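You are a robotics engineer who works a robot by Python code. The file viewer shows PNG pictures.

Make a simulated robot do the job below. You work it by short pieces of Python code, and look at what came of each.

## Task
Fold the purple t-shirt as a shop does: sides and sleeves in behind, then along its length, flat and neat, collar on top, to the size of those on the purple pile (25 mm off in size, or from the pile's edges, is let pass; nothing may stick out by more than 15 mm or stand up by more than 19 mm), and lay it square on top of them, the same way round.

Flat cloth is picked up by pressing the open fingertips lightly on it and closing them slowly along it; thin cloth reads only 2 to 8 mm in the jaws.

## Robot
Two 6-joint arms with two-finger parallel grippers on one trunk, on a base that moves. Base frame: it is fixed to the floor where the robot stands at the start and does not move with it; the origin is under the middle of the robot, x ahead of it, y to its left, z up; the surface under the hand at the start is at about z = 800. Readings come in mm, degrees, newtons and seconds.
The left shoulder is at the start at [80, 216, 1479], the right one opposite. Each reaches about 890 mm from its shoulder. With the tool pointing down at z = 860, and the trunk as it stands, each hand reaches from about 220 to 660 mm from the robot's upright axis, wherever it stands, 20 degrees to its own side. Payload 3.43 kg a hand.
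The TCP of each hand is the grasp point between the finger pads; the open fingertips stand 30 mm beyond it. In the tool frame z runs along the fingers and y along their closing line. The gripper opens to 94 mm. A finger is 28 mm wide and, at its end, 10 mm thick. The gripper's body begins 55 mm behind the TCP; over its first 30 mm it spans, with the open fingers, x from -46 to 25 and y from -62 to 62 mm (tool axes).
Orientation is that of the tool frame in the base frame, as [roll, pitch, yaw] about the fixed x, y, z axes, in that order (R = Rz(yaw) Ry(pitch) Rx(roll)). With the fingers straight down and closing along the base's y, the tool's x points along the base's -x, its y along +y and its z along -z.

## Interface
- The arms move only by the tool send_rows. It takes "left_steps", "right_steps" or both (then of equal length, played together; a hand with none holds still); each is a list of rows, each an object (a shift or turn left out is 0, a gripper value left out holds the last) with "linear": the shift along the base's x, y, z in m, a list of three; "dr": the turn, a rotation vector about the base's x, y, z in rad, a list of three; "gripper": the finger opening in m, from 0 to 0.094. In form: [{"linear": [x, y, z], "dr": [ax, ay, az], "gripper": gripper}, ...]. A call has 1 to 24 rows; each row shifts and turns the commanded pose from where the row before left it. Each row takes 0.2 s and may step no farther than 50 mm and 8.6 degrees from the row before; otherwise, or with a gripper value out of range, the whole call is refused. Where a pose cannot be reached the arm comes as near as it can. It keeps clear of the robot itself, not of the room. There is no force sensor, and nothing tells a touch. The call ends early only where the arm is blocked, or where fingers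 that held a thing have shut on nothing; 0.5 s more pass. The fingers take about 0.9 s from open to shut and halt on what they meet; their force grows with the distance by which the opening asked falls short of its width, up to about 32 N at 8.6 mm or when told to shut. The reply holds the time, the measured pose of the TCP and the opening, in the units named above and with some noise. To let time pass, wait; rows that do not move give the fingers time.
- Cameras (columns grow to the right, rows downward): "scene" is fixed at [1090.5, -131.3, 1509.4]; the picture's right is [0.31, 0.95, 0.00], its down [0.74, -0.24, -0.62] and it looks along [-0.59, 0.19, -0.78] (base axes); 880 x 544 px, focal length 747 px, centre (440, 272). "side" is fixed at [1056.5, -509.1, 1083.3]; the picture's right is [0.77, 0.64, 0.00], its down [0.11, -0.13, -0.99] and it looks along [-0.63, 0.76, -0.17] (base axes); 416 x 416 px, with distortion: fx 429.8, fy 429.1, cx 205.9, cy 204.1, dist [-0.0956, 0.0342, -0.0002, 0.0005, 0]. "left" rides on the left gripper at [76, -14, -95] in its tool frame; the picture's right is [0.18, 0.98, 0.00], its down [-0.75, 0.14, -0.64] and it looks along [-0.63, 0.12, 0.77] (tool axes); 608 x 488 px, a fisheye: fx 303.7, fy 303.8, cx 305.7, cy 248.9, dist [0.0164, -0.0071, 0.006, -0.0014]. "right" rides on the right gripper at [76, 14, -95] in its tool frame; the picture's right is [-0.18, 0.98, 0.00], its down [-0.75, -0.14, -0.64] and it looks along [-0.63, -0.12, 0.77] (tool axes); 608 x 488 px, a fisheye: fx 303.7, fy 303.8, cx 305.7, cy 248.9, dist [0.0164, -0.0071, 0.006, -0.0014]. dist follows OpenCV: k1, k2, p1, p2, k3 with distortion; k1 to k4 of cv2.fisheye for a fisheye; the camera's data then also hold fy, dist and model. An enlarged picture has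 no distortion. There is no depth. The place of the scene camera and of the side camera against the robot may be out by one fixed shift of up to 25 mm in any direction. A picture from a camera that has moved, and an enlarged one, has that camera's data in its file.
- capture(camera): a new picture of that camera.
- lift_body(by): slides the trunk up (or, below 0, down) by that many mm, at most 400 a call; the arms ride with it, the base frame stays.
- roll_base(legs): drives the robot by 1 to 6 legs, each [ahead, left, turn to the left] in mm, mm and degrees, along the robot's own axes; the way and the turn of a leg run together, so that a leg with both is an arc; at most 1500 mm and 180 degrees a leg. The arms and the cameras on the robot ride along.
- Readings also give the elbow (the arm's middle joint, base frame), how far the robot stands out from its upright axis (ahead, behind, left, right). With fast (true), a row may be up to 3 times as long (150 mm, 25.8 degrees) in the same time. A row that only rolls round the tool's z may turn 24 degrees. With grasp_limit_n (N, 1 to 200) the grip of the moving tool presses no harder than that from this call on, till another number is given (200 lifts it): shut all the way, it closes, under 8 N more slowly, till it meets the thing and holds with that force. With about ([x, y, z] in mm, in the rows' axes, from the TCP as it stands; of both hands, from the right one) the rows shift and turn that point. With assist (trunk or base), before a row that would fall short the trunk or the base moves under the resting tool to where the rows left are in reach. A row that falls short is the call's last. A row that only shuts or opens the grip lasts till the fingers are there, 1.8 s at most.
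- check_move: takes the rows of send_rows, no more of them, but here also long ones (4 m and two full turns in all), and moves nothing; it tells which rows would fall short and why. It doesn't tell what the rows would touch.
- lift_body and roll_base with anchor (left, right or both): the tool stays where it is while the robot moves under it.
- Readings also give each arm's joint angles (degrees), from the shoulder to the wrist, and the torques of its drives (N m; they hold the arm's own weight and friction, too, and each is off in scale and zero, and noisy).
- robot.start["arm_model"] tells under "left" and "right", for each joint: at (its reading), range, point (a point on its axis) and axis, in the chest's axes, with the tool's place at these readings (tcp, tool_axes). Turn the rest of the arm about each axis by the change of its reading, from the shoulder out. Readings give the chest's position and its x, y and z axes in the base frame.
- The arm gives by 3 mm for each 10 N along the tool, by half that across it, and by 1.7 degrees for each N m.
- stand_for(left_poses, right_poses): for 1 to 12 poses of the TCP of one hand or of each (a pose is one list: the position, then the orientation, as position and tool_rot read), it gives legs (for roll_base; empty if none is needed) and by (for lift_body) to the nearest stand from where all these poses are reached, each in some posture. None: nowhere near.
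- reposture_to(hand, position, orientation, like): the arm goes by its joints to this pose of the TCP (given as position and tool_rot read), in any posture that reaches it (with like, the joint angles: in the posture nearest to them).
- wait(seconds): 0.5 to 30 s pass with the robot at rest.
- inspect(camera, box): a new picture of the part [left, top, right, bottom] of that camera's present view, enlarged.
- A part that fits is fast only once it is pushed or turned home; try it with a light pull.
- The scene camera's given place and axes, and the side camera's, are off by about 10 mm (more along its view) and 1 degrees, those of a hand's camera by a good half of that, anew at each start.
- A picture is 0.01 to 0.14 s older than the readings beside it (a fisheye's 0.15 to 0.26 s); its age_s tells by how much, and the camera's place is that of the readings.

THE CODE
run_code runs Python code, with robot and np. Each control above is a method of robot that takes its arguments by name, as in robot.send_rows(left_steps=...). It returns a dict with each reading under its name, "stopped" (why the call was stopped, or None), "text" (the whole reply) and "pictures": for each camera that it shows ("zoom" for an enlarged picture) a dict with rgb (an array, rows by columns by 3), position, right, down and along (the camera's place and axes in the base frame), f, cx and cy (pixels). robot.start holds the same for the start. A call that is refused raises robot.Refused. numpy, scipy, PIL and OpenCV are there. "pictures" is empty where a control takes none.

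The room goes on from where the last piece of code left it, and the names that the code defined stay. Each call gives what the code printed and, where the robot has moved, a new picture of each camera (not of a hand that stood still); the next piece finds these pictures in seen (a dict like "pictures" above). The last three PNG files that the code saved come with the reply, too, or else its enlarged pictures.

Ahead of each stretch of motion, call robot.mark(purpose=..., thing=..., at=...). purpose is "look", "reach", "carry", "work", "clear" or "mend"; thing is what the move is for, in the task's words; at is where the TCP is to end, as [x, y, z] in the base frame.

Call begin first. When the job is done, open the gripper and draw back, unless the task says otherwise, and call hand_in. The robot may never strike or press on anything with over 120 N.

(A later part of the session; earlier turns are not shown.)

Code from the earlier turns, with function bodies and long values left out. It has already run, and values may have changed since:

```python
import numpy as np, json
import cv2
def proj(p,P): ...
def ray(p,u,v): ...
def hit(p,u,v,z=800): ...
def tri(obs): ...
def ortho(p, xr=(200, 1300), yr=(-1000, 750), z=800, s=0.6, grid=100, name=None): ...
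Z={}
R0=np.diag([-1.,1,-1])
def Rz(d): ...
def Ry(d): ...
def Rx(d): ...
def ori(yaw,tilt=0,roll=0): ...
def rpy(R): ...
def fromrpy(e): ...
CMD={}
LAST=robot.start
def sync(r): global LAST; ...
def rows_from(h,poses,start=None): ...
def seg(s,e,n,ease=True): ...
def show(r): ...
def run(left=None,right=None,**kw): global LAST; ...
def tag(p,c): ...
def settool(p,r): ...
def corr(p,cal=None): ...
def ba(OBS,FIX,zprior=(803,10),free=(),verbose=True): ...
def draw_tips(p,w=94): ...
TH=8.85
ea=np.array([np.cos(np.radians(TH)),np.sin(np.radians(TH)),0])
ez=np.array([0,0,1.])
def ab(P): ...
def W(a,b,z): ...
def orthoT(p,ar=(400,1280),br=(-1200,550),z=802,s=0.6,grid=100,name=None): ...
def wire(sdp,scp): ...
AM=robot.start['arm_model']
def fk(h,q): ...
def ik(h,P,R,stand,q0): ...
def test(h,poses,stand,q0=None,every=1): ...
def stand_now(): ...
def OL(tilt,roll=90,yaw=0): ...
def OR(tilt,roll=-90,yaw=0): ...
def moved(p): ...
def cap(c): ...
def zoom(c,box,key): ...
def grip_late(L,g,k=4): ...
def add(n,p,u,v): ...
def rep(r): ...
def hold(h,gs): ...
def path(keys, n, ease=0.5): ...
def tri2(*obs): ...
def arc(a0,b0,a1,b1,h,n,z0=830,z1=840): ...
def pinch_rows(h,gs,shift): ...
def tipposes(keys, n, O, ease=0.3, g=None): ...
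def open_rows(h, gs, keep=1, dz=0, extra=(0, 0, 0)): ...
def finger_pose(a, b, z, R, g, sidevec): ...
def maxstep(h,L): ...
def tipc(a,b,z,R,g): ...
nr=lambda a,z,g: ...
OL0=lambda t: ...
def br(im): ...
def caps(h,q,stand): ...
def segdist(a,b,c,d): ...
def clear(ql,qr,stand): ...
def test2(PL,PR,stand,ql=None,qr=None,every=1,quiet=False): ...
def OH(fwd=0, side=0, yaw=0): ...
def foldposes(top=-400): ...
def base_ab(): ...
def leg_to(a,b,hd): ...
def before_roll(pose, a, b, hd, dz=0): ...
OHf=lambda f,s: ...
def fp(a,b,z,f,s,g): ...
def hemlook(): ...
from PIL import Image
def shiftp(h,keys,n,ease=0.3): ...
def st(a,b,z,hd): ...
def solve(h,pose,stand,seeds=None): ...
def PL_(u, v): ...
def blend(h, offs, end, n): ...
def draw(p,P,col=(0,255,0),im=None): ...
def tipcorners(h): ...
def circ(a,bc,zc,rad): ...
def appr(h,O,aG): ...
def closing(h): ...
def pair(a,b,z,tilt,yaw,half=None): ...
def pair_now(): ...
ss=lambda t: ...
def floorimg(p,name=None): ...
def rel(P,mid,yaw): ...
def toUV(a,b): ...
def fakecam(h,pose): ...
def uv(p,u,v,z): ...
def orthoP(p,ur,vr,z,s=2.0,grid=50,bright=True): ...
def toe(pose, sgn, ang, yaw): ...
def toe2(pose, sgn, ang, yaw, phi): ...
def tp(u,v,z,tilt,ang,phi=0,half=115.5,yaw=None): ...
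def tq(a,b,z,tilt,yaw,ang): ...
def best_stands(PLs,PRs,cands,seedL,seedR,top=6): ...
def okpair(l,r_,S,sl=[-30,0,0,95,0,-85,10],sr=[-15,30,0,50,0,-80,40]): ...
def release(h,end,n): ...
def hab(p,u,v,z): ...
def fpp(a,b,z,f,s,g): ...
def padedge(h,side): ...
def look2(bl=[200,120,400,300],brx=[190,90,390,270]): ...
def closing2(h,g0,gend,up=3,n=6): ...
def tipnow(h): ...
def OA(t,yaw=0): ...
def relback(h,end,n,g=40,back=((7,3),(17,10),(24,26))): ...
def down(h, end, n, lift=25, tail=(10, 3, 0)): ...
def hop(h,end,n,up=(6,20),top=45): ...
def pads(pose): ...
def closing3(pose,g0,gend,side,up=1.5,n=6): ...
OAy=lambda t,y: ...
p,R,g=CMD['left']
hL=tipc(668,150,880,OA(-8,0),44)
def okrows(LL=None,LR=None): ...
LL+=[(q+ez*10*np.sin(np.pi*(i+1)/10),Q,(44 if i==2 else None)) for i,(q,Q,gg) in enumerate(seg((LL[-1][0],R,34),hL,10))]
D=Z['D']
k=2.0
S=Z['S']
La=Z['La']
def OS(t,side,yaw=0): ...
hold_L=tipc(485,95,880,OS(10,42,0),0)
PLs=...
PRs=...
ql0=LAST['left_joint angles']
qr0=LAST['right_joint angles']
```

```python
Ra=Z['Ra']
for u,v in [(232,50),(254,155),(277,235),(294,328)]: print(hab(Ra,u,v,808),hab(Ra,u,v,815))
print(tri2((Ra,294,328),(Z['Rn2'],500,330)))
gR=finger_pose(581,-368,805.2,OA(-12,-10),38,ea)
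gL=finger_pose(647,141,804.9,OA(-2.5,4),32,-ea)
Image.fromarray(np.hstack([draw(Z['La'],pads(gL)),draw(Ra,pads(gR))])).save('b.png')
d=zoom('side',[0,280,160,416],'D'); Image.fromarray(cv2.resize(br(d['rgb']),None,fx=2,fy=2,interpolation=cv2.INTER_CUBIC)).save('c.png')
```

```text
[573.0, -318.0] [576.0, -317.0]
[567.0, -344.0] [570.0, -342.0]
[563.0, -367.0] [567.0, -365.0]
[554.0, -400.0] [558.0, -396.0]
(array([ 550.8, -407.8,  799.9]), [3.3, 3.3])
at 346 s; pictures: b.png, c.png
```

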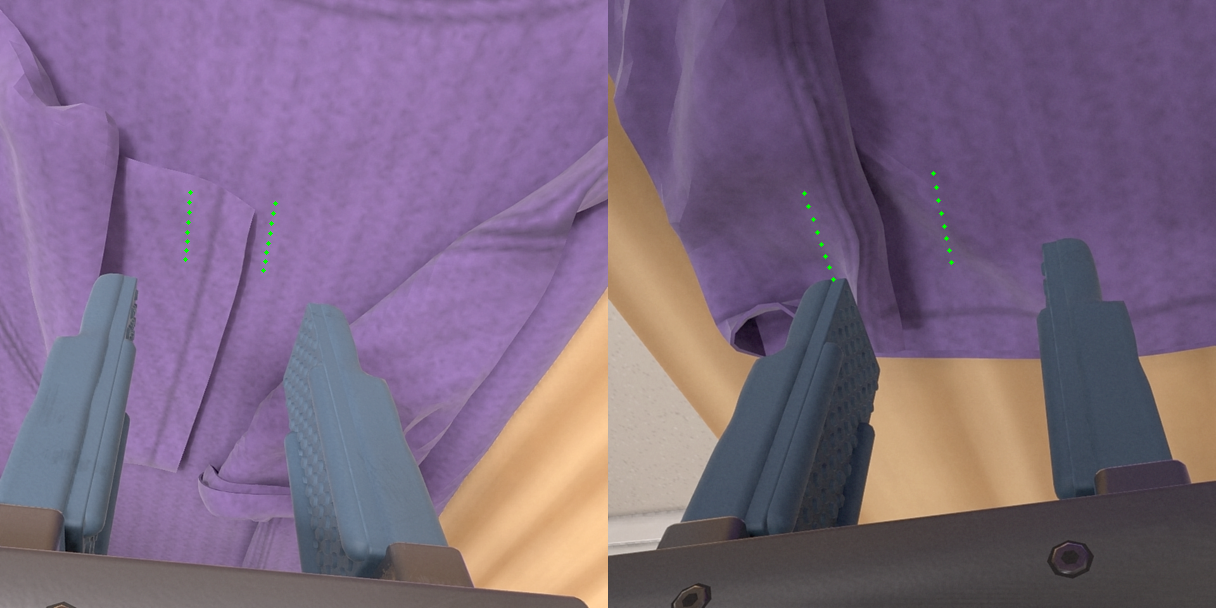

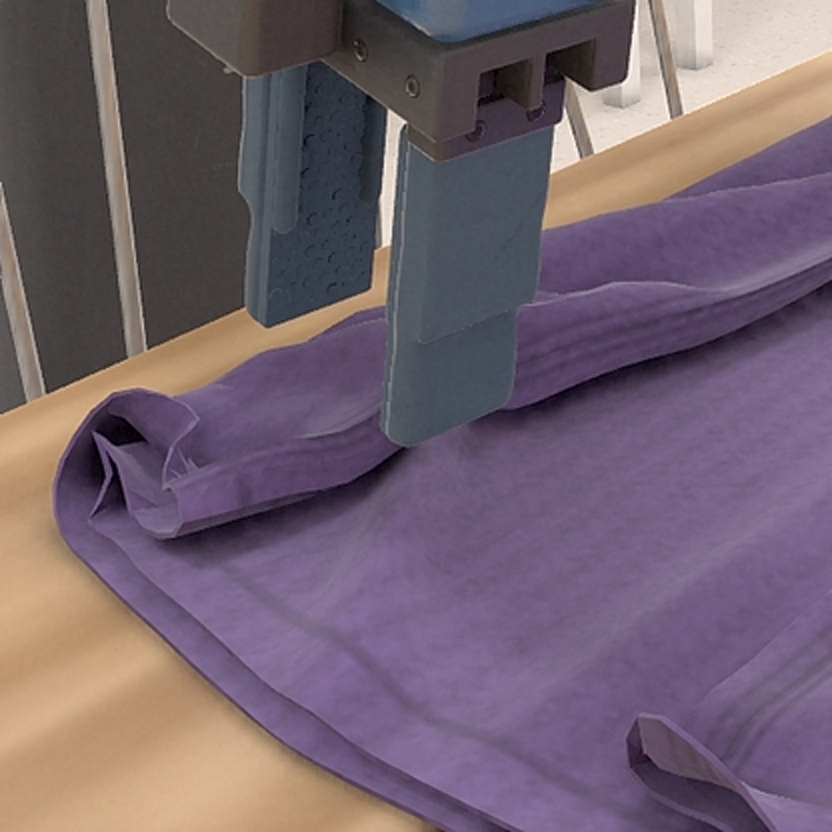

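```python
gR=finger_pose(574,-376,808,OA(-12,-12),38,ea)
gL=finger_pose(647,141,805.2,OA(-2.5,2),32,-ea)
def appr(h,g,n,lift=12):
    s=seg(CMD[h],(g[0]+ez*lift,g[1],g[2]),n)
    return [(q,Q,(g[2] if i==0 else None)) for i,(q,Q,gg) in enumerate(s)]+[(g[0]+ez*3,g[1],None),(g[0],g[1],None)]
LL=appr('left',gL,4)+closing3(gL,32,5,-ea,up=0,n=6)
LR=appr('right',gR,4,20)+closing3(gR,38,4,ea,up=1.5,n=6)
if okrows(LL,LR):
    robot.mark(purpose='reach',thing='near sleeve and side of the purple t-shirt',at=[float(x) for x in LL[-1][0]])
    r=run(LL,LR); rep(r); print(tipnow('left'),tipnow('right'))
    look2([200,130,400,290],[200,110,400,270])
    S=zoom('scene',[540,200,760,336],'S'); Image.fromarray(br(S['rgb'])).save('a.png')
    d=zoom('side',[0,280,160,416],'D'); Image.fromarray(cv2.resize(br(d['rgb']),None,fx=2,fy=2,interpolation=cv2.INTER_CUBIC)).save('c.png')
```

```text
left (np.float64(19.1), np.float64(1.7))
right (np.float64(17.0), np.float64(1.2))
every row is in reach
left [651.1 140.6 835.3] cmd [650.8 141.1 835.1] w 3.0 tq [-1.3, 10.96, 0.44, 8.88, -0.08, -0.18, 0.1]
right [ 578.3 -378.3  840.4] cmd [ 578.2 -376.9  839.3] w 2.7 tq [-0.31, 7.98, -1.2, 6.02, 0.12, -0.16, 0.06]
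stopped None t 350.1 chest [ 221.2 -101.  1439.6]
[649.49609907 141.0871657  805.09095153] [ 572.08645454 -375.59326336  809.91582338]
at 350 s; pictures: scene, right, left, side, b.png, a.png, c.png
```

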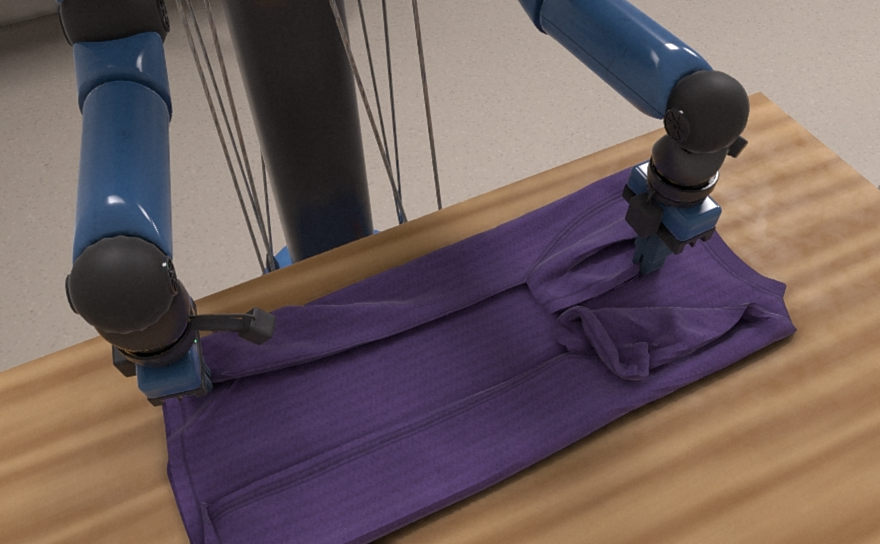

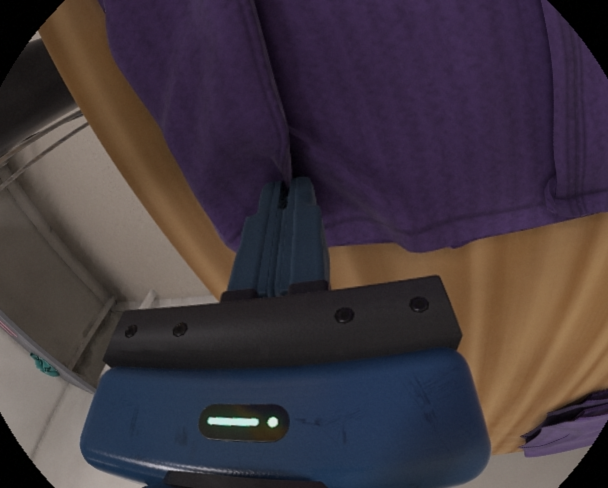

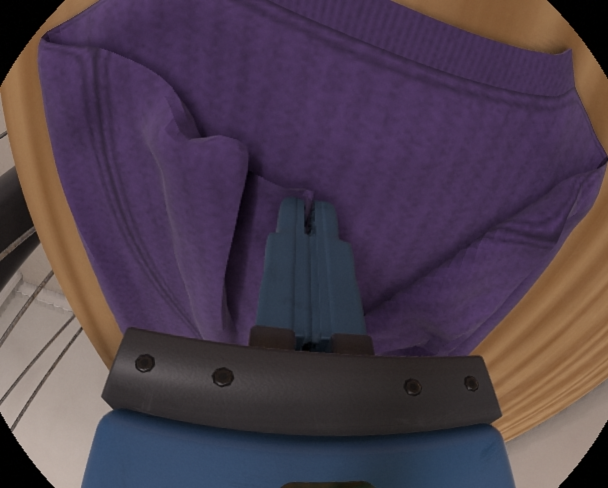

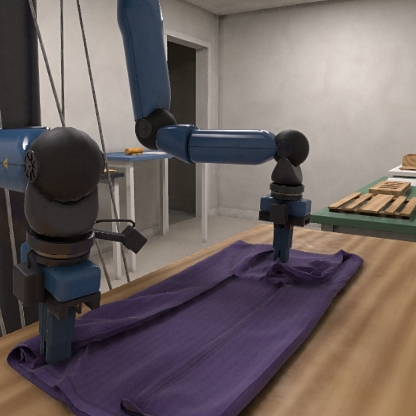

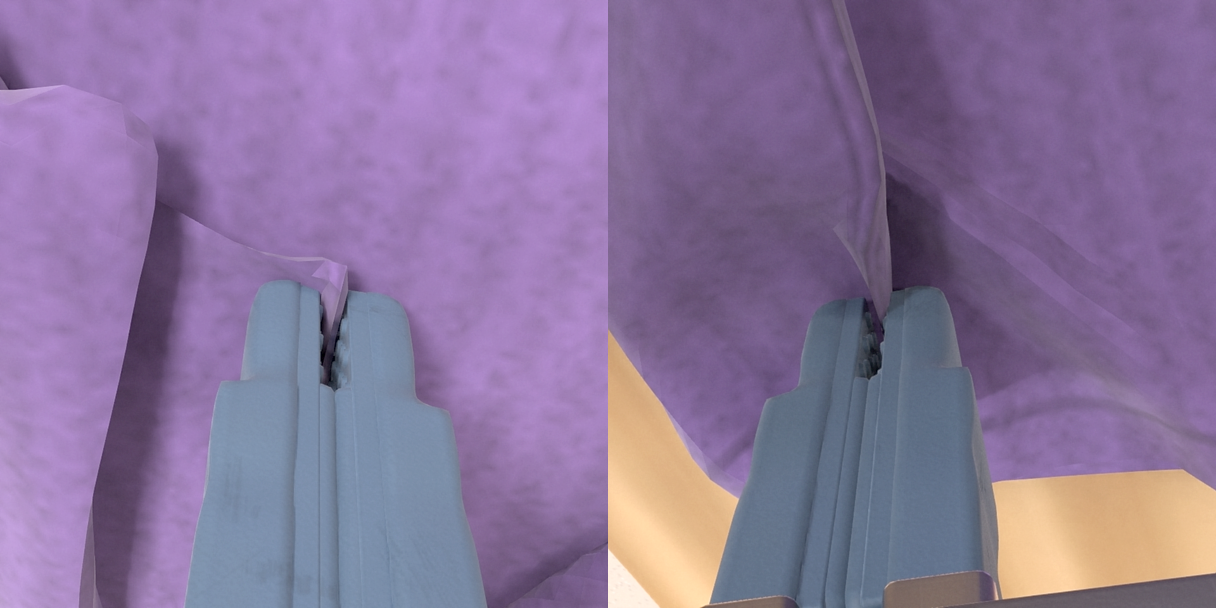

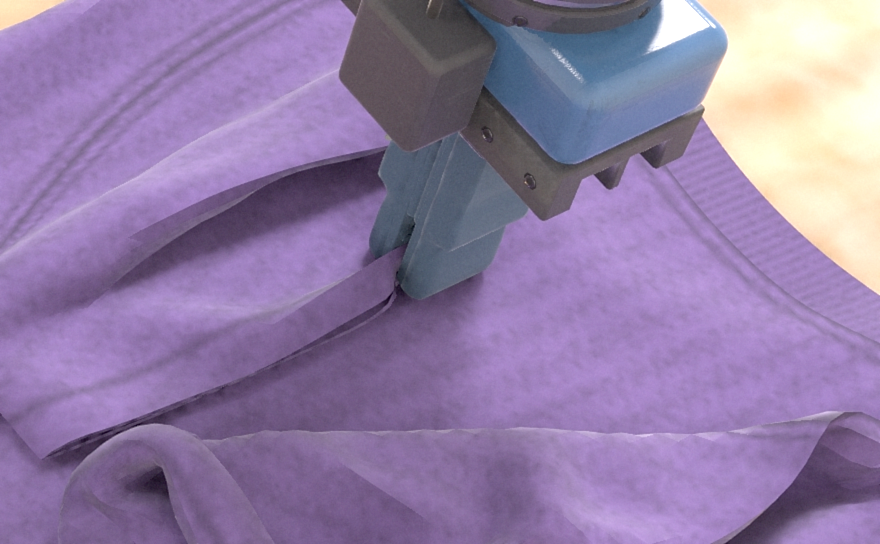

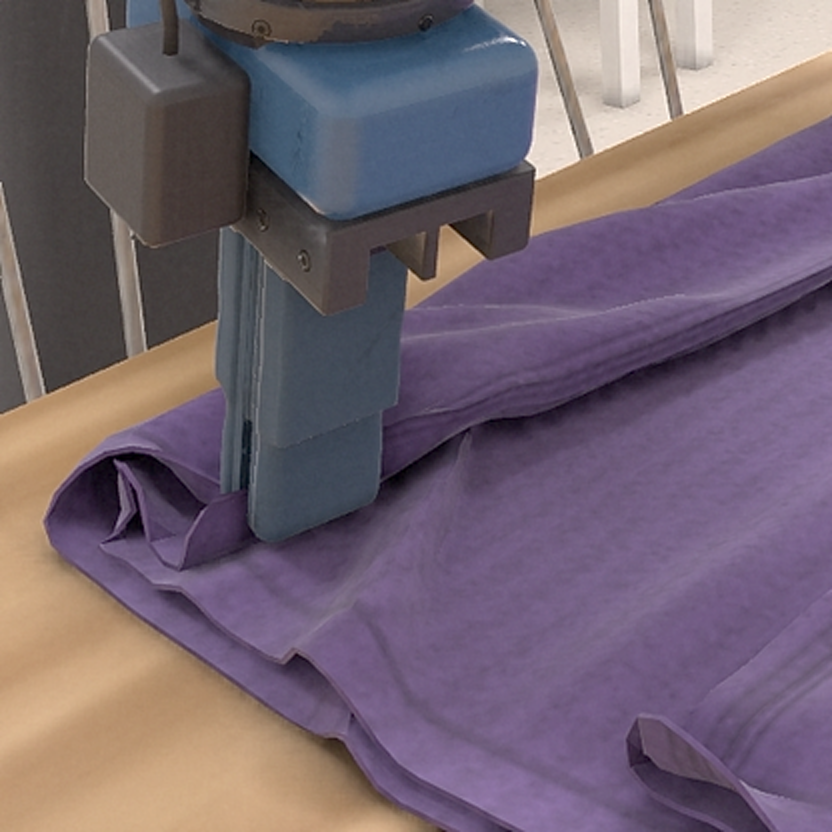

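```python
tl=tipnow('left'); tr=tipnow('right')
LL=tipposes([[*tl,-2.5,2],[652,138,828,-6,-4],[670,124,856,-14,-14],[699,104,866,-22,-24]],9,OAy)
LR=tipposes([[*tr,-12,-12],[574,-377,826,-16,-9],[590,-384,840,-22,-5],[612,-393,838,-26,-2]],9,OAy)
if okrows(LL,LR):
    robot.mark(purpose='work',thing='near side and sleeve of the purple t-shirt',at=[float(x) for x in LL[-1][0]])
    r=run(LL,LR); rep(r)
    ps=cap('scene'); orthoT(ps,(440,900),(-460,330),806,1.5,50,'a.png')
    pr=cap('right'); pl=cap('left')
    A=orthoT(pr,(460,880),(-470,-150),805,1.6,50); B=orthoT(pl,(460,880),(-60,300),806,1.6,50)
    Image.fromarray(br(np.hstack([B,A]))).save('b.png')
    d=zoom('side',[0,270,180,416],'D'); Image.fromarray(cv2.resize(br(d['rgb']),None,fx=2,fy=2,interpolation=cv2.INTER_CUBIC)).save('c.png')
```

```text
left (np.float64(16.3), np.float64(5.2))
right (np.float64(10.6), np.float64(3.0))
every row is in reach
left [709.7  98.7 894.3] cmd [709.3  99.4 893.8] w 3.0 tq [-1.24, 18.91, 1.09, 8.5, -0.28, -0.52, 0.16]
right [ 624.4 -394.2  866.4] cmd [ 625.1 -393.5  865. ] w 2.7 tq [-0.34, 11.87, -1.27, 6.25, 0.03, -0.44, 0.09]
stopped None t 352.5 chest [ 221.  -101.  1439.6]
at 353 s; pictures: scene, right, left, side, a.png, b.png, c.png
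```

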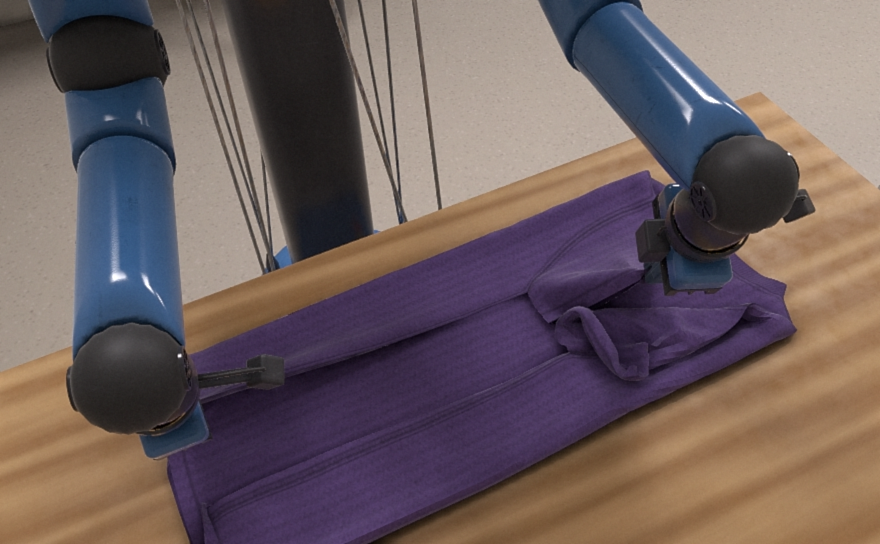

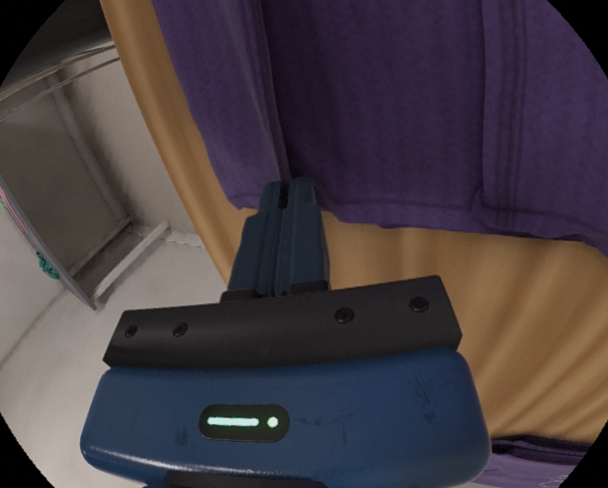

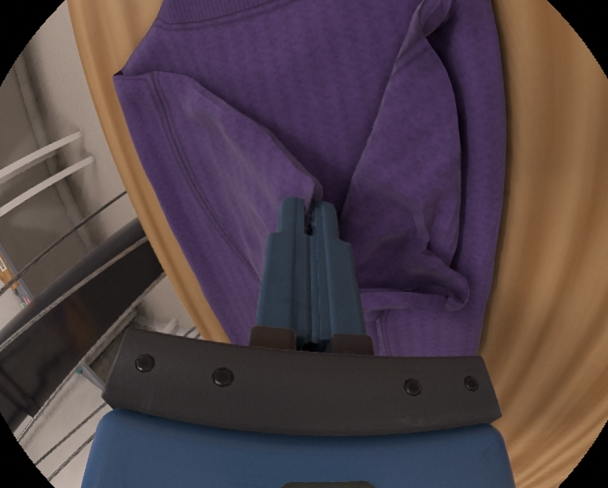

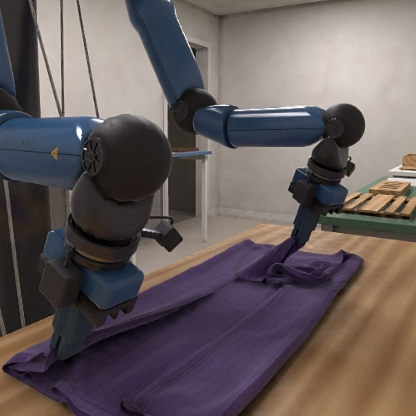

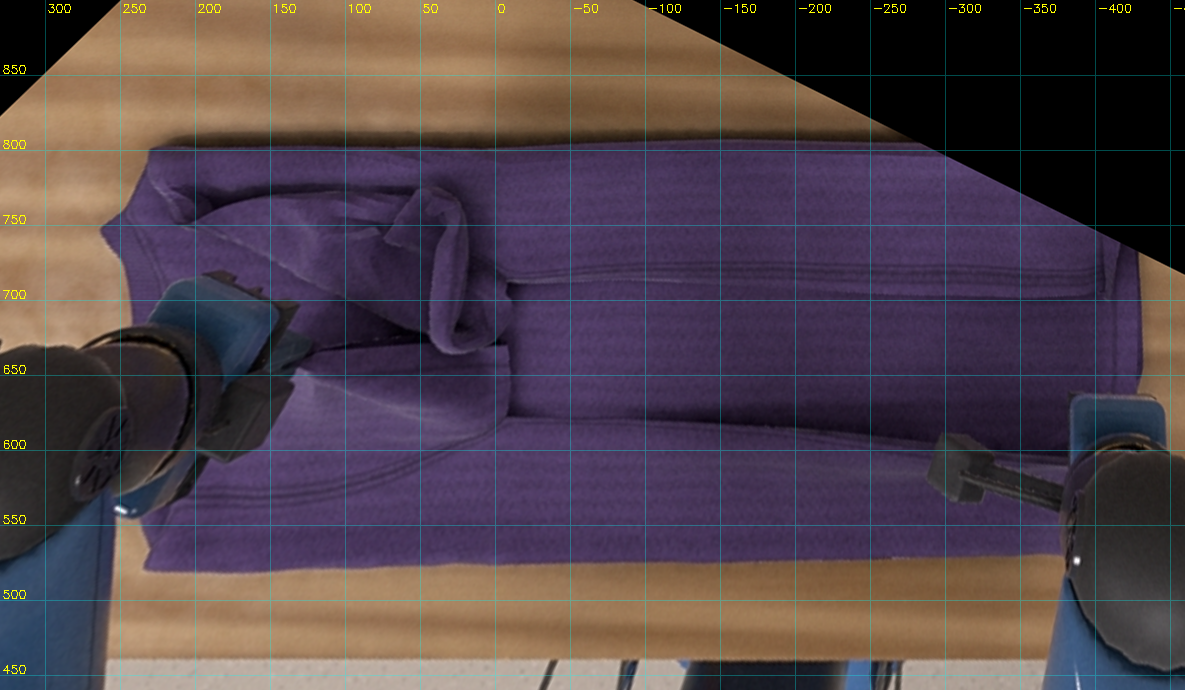

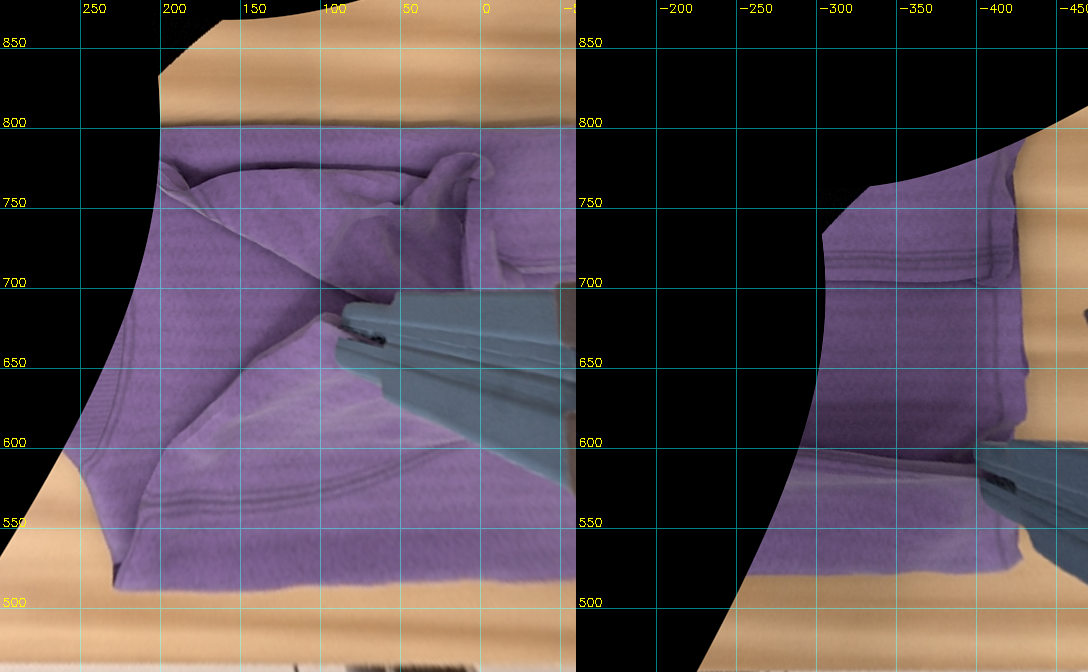

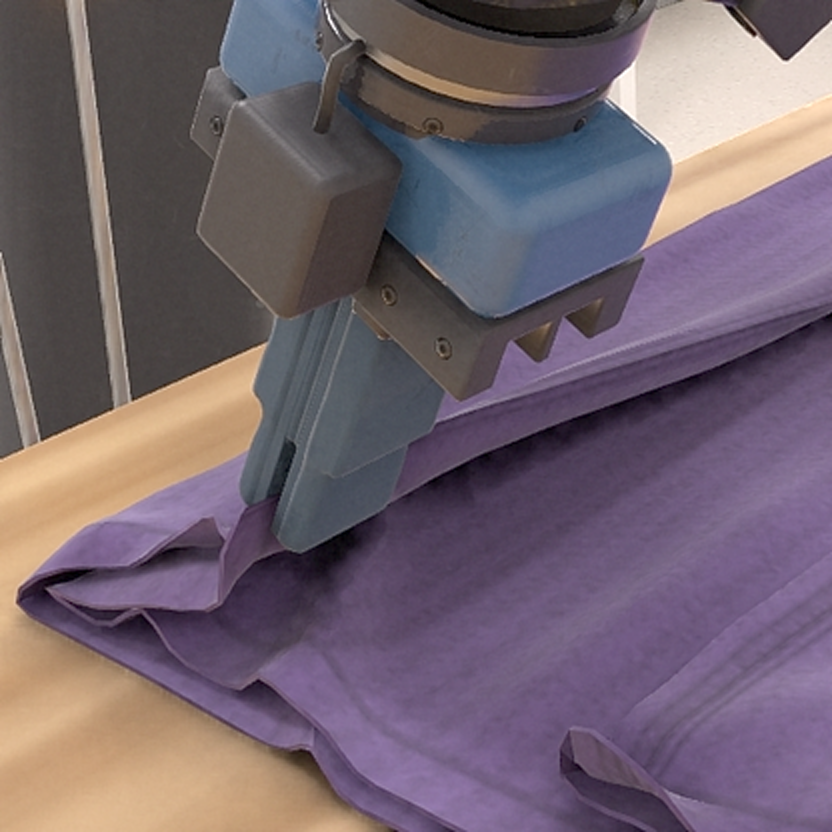

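```python
tl=tipnow('left'); tr=tipnow('right')
LL=tipposes([[*tl,-22,-24],[714,97,873,-20,-25],[728,91,877,-18,-26]],7,OAy)
LR=tipposes([[*tr,-26,-2],[627,-395,831,-29,-1],[634,-396,816,-32,0]],7,OAy)
if okrows(LL,LR):
    r=run(LL,LR); rep(r)
    ps=cap('scene'); orthoT(ps,(440,900),(-460,330),806,1.5,50,'a.png')
    pr=cap('right'); pl=cap('left')
    A=orthoT(pr,(460,880),(-470,-150),805,1.6,50); B=orthoT(pl,(460,880),(-60,300),806,1.6,50)
    Image.fromarray(br(np.hstack([B,A]))).save('b.png')
    d=zoom('side',[0,270,180,416],'D'); Image.fromarray(cv2.resize(br(d['rgb']),None,fx=2,fy=2,interpolation=cv2.INTER_CUBIC)).save('c.png')
```

```text
left (np.float64(5.3), np.float64(0.7))
right (np.float64(5.6), np.float64(1.0))
every row is in reach
left [736.7  86.4 905.9] cmd [736.3  86.9 905.5] w 3.0 tq [-1.56, 20.44, 0.9, 9.19, -0.26, -0.38, 0.13]
right [ 649.1 -397.2  842.7] cmd [ 649.9 -396.   841.4] w 2.7 tq [-0.28, 13.99, -1.16, 5.93, 0.02, -0.62, 0.06]
stopped None t 354.6 chest [ 221.3 -101.  1439.6]
at 355 s; pictures: scene, right, left, side, a.png, b.png, c.png
```

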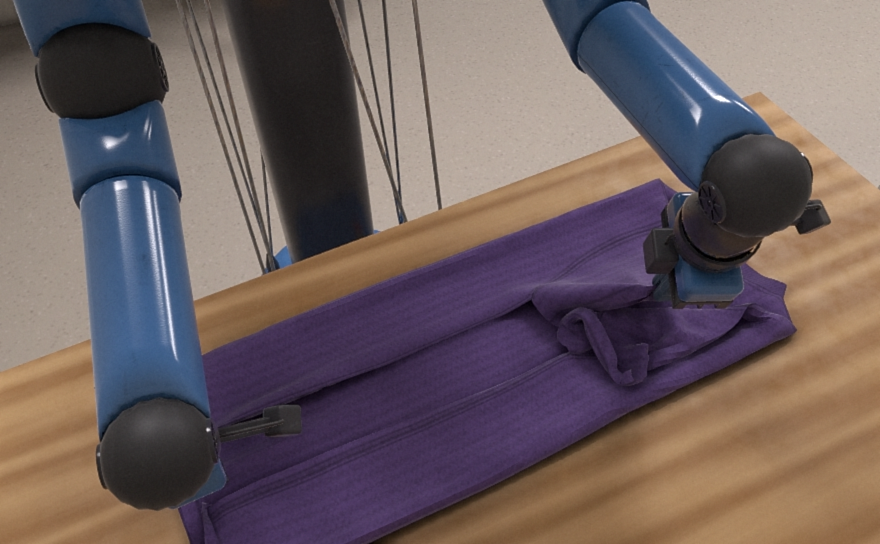

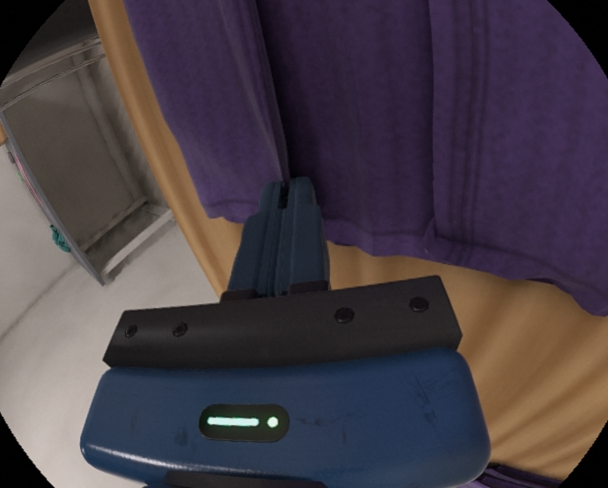

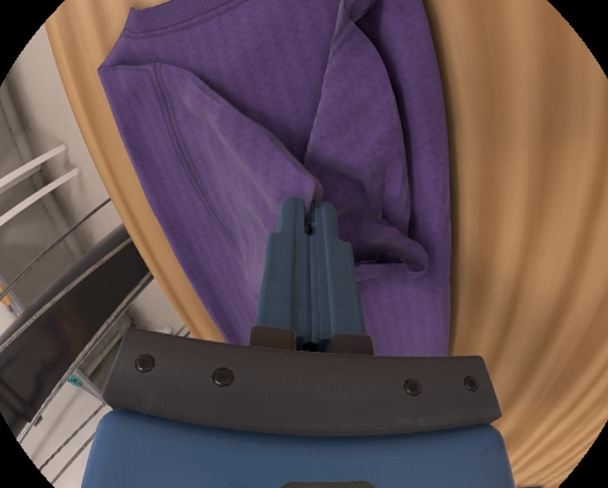

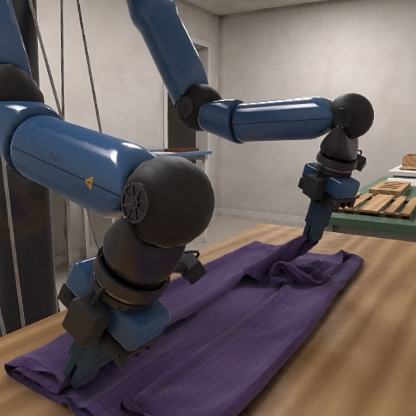

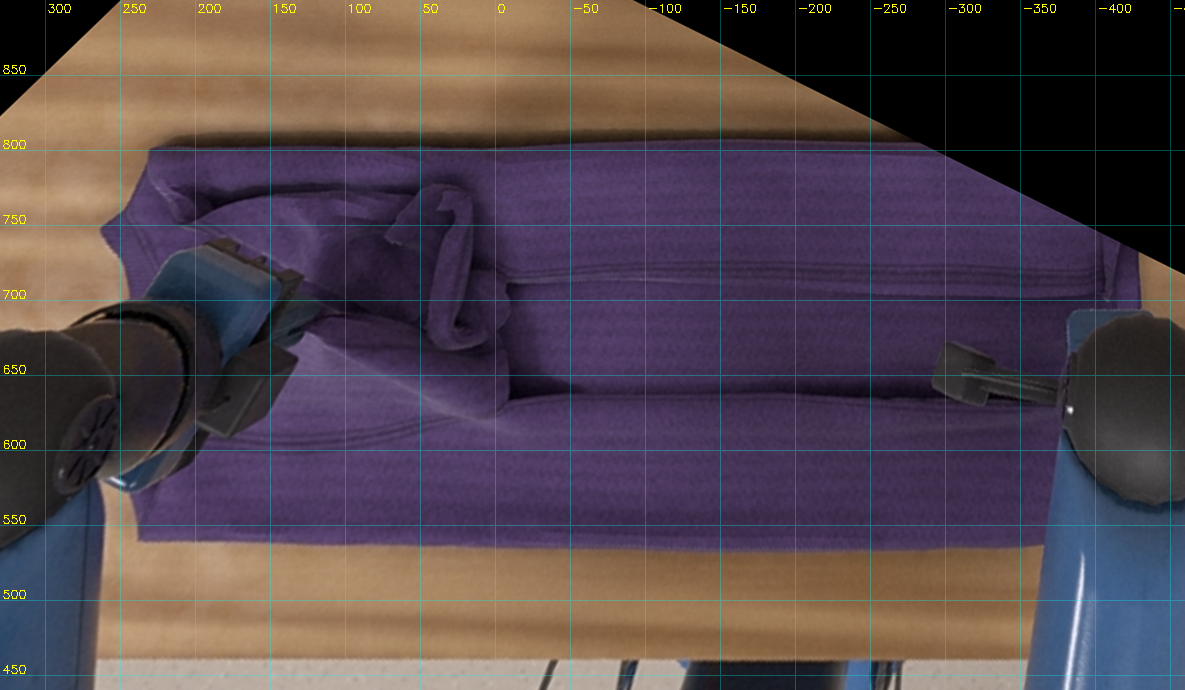

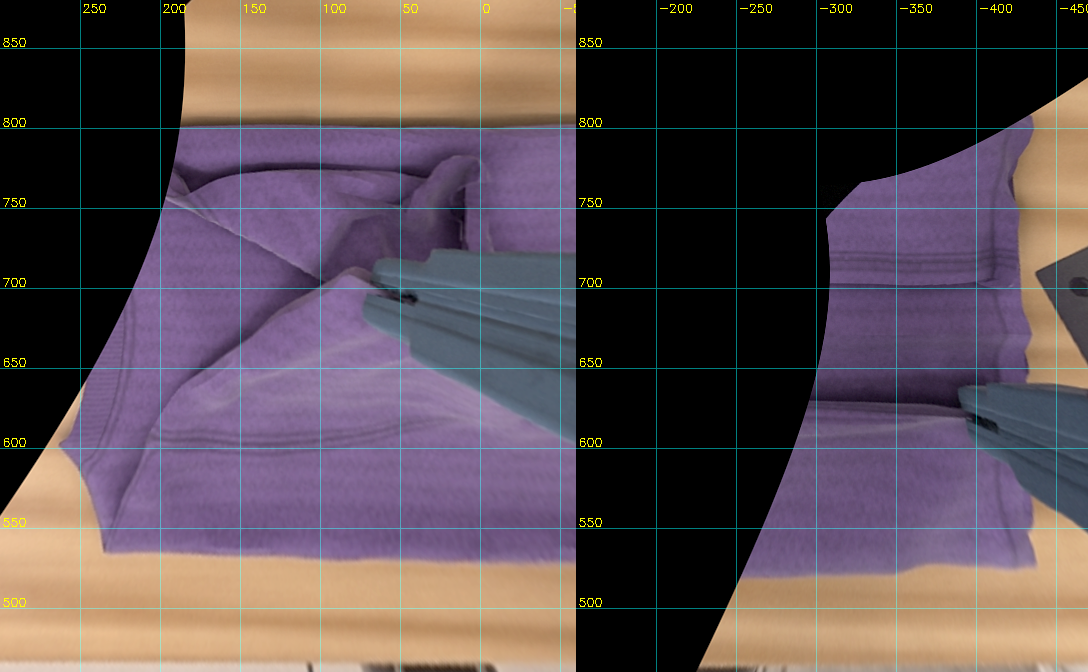

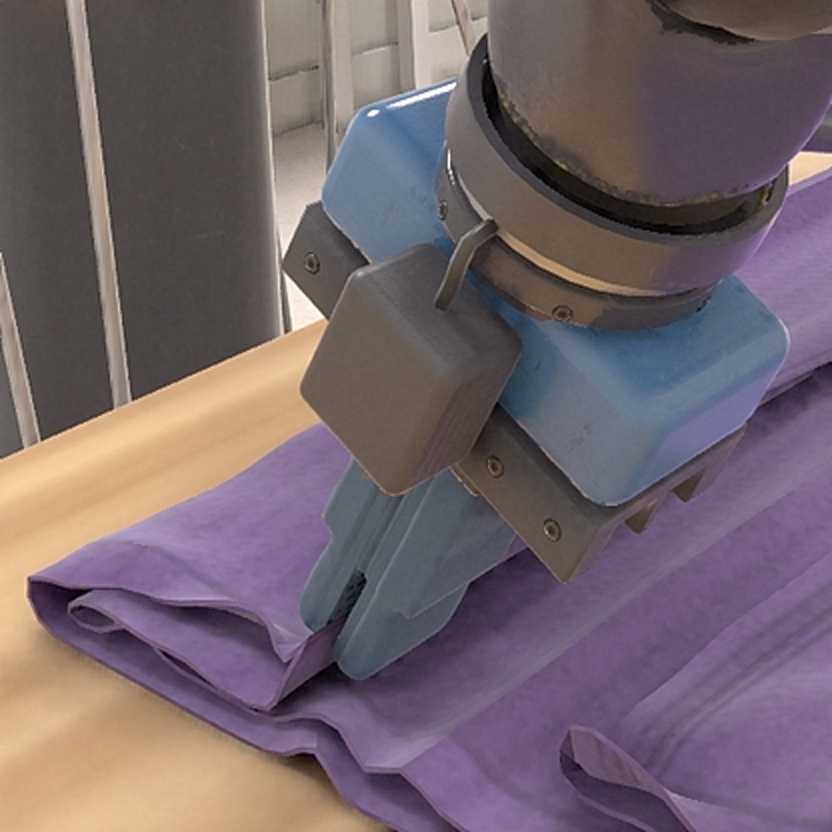

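```python
for hp in [tipc(490,110,880,OS(10,42,0),0),tipc(485,115,875,OS(5,48,0),0),tipc(480,105,870,OS(0,50,0),0)]:
  PLs=[CMD['left'],tipc(620,105,905,OS(0,20,-10),0),hp,hp,hp,tipc(620,105,905,OS(0,20,-10),0),tipc(738,84,826,OA(-20,-30),0)]
  PRs=[tipc(690,-200,900,OA(15,-15),40),tipc(720,-100,890,OA(25,-20),40),tipc(757,46,826,OA(40,-28),40),tipc(690,70,880,OA(30,0),0),tipc(605,78,822,OA(22,32),0),tipc(620,-120,900,OA(10,10),40),tipc(620,-150,900,OA(10,10),40)]
  print('hold',ab(hp[0]))
  o=best_stands(PLs,PRs,[(a,b,z,0) for a in(205,222,240) for b in(20,50,80) for z in(1400,1440)],LAST['left_joint angles'],LAST['right_joint angles'],top=4)
```

```text
hold [484.79055467 129.76895027 901.95564357]
(np.int64(18), (222, 50, 1440, 0), [3, 77, 49], [-24.0, 42.0, 28.0, -2.0, -89.0, -96.0], [-2.0, -12.0, 118.0, 1.0, -96.0, 82.0])
(np.int64(18), (240, 50, 1440, 0), [3, 74, 49], [-24.0, 35.0, 40.0, -2.0, -95.0, -95.0], [-2.0, -15.0, 120.0, 1.0, -96.0, 82.0])
(np.int64(18), (240, 80, 1440, 0), [3, 74, 49], [-27.0, 40.0, 31.0, -1.0, -91.0, -93.0], [5.0, -14.0, 120.0, 3.0, -96.0, 76.0])
(np.float64(15.983114909865108), (205, 80, 1400, 0), [3, 84, 49], [-26.0, 47.0, 26.0, -1.0, -92.0, -94.0], [4.0, -7.0, 121.0, 3.0, -104.0, 77.0])
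hold [482.38532772 137.20950805 894.99753087]
(np.int64(26), (222, 50, 1440, 0), [11, 64, 49], [-24.0, 42.0, 28.0, -2.0, -89.0, -96.0], [-2.0, -12.0, 118.0, 1.0, -96.0, 82.0])
(np.float64(24.739306460245103), (240, 80, 1440, 0), [11, 74, 49], [-27.0, 40.0, 31.0, -1.0, -91.0, -93.0], [5.0, -14.0, 120.0, 3.0, -96.0, 76.0])
(np.float64(19.64651698871917), (240, 50, 1440, 0), [11, 61, 49], [-24.0, 35.0, 40.0, -2.0, -95.0, -95.0], [-2.0, -15.0, 120.0, 1.0, -96.0, 82.0])
(np.float64(15.983114909865108), (205, 80, 1400, 0), [11, 80, 49], [-26.0, 47.0, 26.0, -1.0, -92.0, -94.0], [4.0, -7.0, 121.0, 3.0, -104.0, 77.0])
hold [480.         127.98133329 889.28362829]
(np.int64(16), (222, 50, 1440, 0), [1, 67, 49], [-24.0, 42.0, 28.0, -2.0, -89.0, -96.0], [-2.0, -12.0, 118.0, 1.0, -96.0, 82.0])
(np.int64(16), (240, 50, 1440, 0), [1, 66, 49], [-24.0, 35.0, 40.0, -2.0, -95.0, -95.0], [-2.0, -15.0, 120.0, 1.0, -96.0, 82.0])
(np.int64(16), (240, 80, 1440, 0), [1, 74, 49], [-27.0, 40.0, 31.0, -1.0, -91.0, -93.0], [5.0, -14.0, 120.0, 3.0, -96.0, 76.0])
(np.float64(15.983114909865108), (205, 80, 1400, 0), [1, 81, 49], [-26.0, 47.0, 26.0, -1.0, -92.0, -94.0], [4.0, -7.0, 121.0, 3.0, -104.0, 77.0])
at 355 s; pictures: none, as the robot has not moved
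```

```python
ST=(228,55,0)
hR=tipc(690,-170,900,OA(15,-15),40); eR=before_roll(hR,*ST)
p,R,g=CMD['right']; z=R[:,2]
LR=[(p,R,14),(p+ez*2,R,24),(p-z*10+ez*4,R,None),(p-z*22+ez*12,R,None)]
LR+=[(q,Q,(40 if i==2 else None)) for i,(q,Q,gg) in enumerate(seg((LR[-1][0],R,24),eR,8))]
if okrows(None,LR):
    robot.mark(purpose='reach',thing='far sleeve of the purple t-shirt',at=[float(x) for x in hR[0]])
    r=run(None,LR); rep(r)
    if not r['stopped']:
        r=robot.roll_base(legs=[leg_to(*ST)],anchor='left'); sync(r); rep(r); print(base_ab(),r['text'][:200])
ps=cap('scene'); orthoT(ps,(440,900),(-460,330),806,1.5,50,'a.png')
```

```text
right (np.float64(19.3), np.float64(7.6))
right hand would fall short: row 4 (row 4: joint 5 at its end (1 is at the shoulder); short by 5.0 mm and 0.0 degrees; another posture of the arm reaches the last pose; with assist the robot looks for a place from which the rows are in reach)
at 355 s; pictures: scene, side, a.png
```

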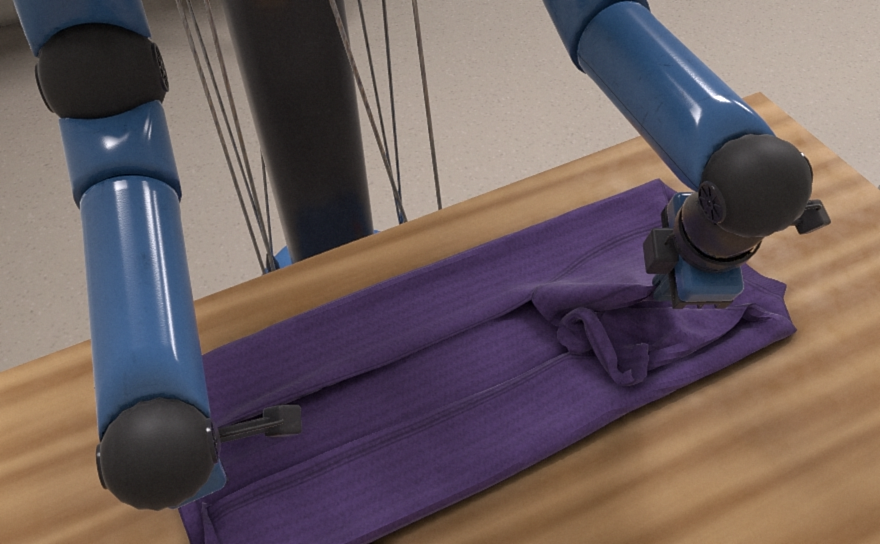

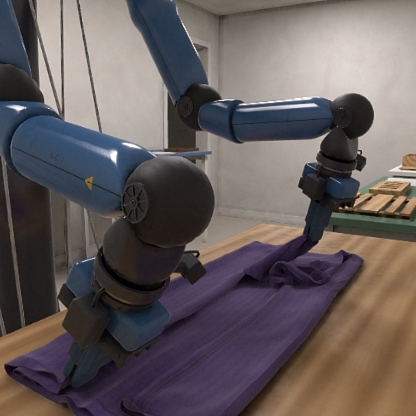

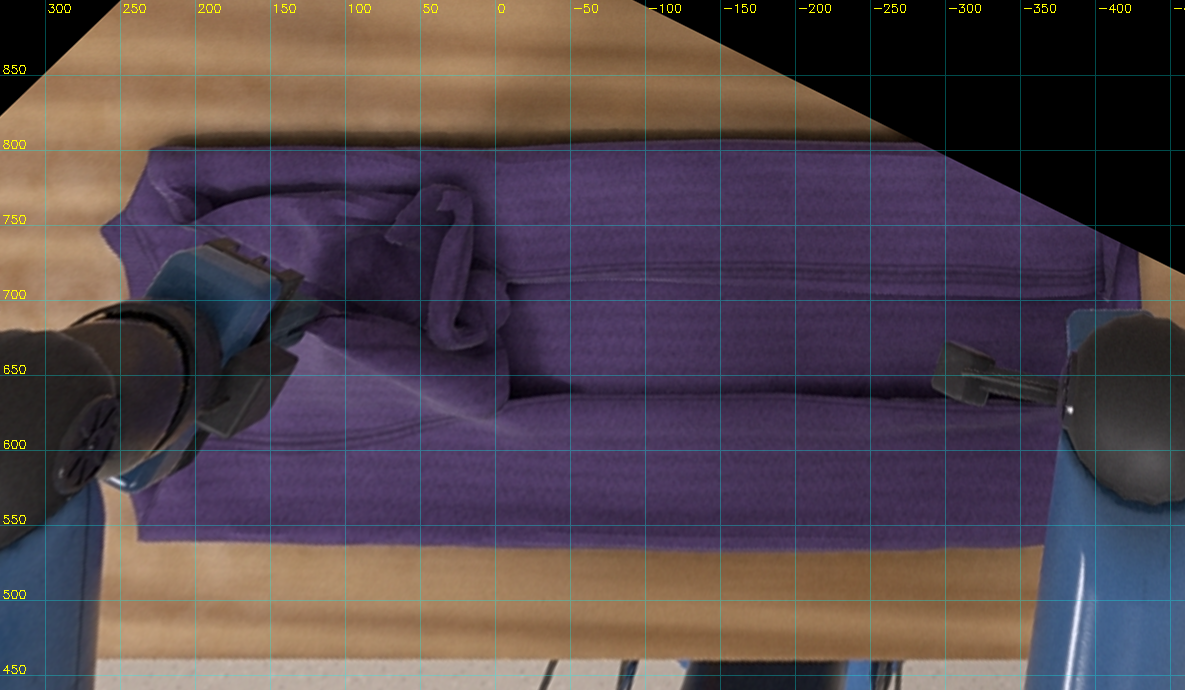

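```python
p,R,g=CMD['right']; z=R[:,2]; t0=tipnow('right')
LR=[(p,R,14),(p+ez*2,R,24),tipc(t0[0]+7,t0[1],t0[2]+12,OA(-29,0),None),tipc(t0[0]+16,t0[1],t0[2]+28,OA(-23,0),None)]
LR+=[(q,Q,(40 if i==2 else None)) for i,(q,Q,gg) in enumerate(seg((LR[-1][0],LR[-1][1],24),eR,7))]
if okrows(None,LR):
    robot.mark(purpose='reach',thing='far sleeve of the purple t-shirt',at=[float(x) for x in hR[0]])
    r=run(None,LR); rep(r)
    if not r['stopped']:
        r=robot.roll_base(legs=[leg_to(*ST)],anchor='left'); sync(r); rep(r); print(base_ab(),r['text'][:200])
ps=cap('scene'); orthoT(ps,(440,900),(-460,330),806,1.5,50,'a.png')
```

```text
right (np.float64(18.4), np.float64(7.2))
every row is in reach
left [736.9  86.4 905.6] cmd [736.3  86.9 905.5] w 3.0 tq [-1.56, 19.22, 0.73, 9.44, -0.2, -0.29, 0.13]
right [ 677.3 -323.3  930.2] cmd [ 677.5 -322.8  929. ] w 39.5 tq [0.15, 8.8, -1.2, 6.49, 0.16, 0.18, 0.04]
stopped None t 357.7 chest [ 221.4 -101.1 1439.6]
left [736.4  84.3 905.4] cmd [736.4  84.3 905.4] w 3.0 tq [-0.91, 21.32, 1.13, 8.99, -0.1, -0.34, 0.09]
right [ 682.4 -171.   929.9] cmd [ 682.4 -171.   929.9] w 39.5 tq [-0.27, 8.32, -1.22, 6.81, 0.12, 0.26, 0.08]
stopped None t 361.8 chest [ 227.    52.3 1439.6]
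(np.float64(227.2067074393728), np.float64(55.91030401061382), -0.15000000000000036) clock: 361.8
left_position: [714.7, 196.6, 905.4]
left_tool_rot: [-162.1, 0.1, 73.0]
left_gripper_width: 3.0
left_joint angles: [-23.3, 29.9, 0.0, 58.9, -0.7, -106.7, -92.5]
left_joint torques: [-0.91
at 362 s; pictures: scene, right, side, a.png
```

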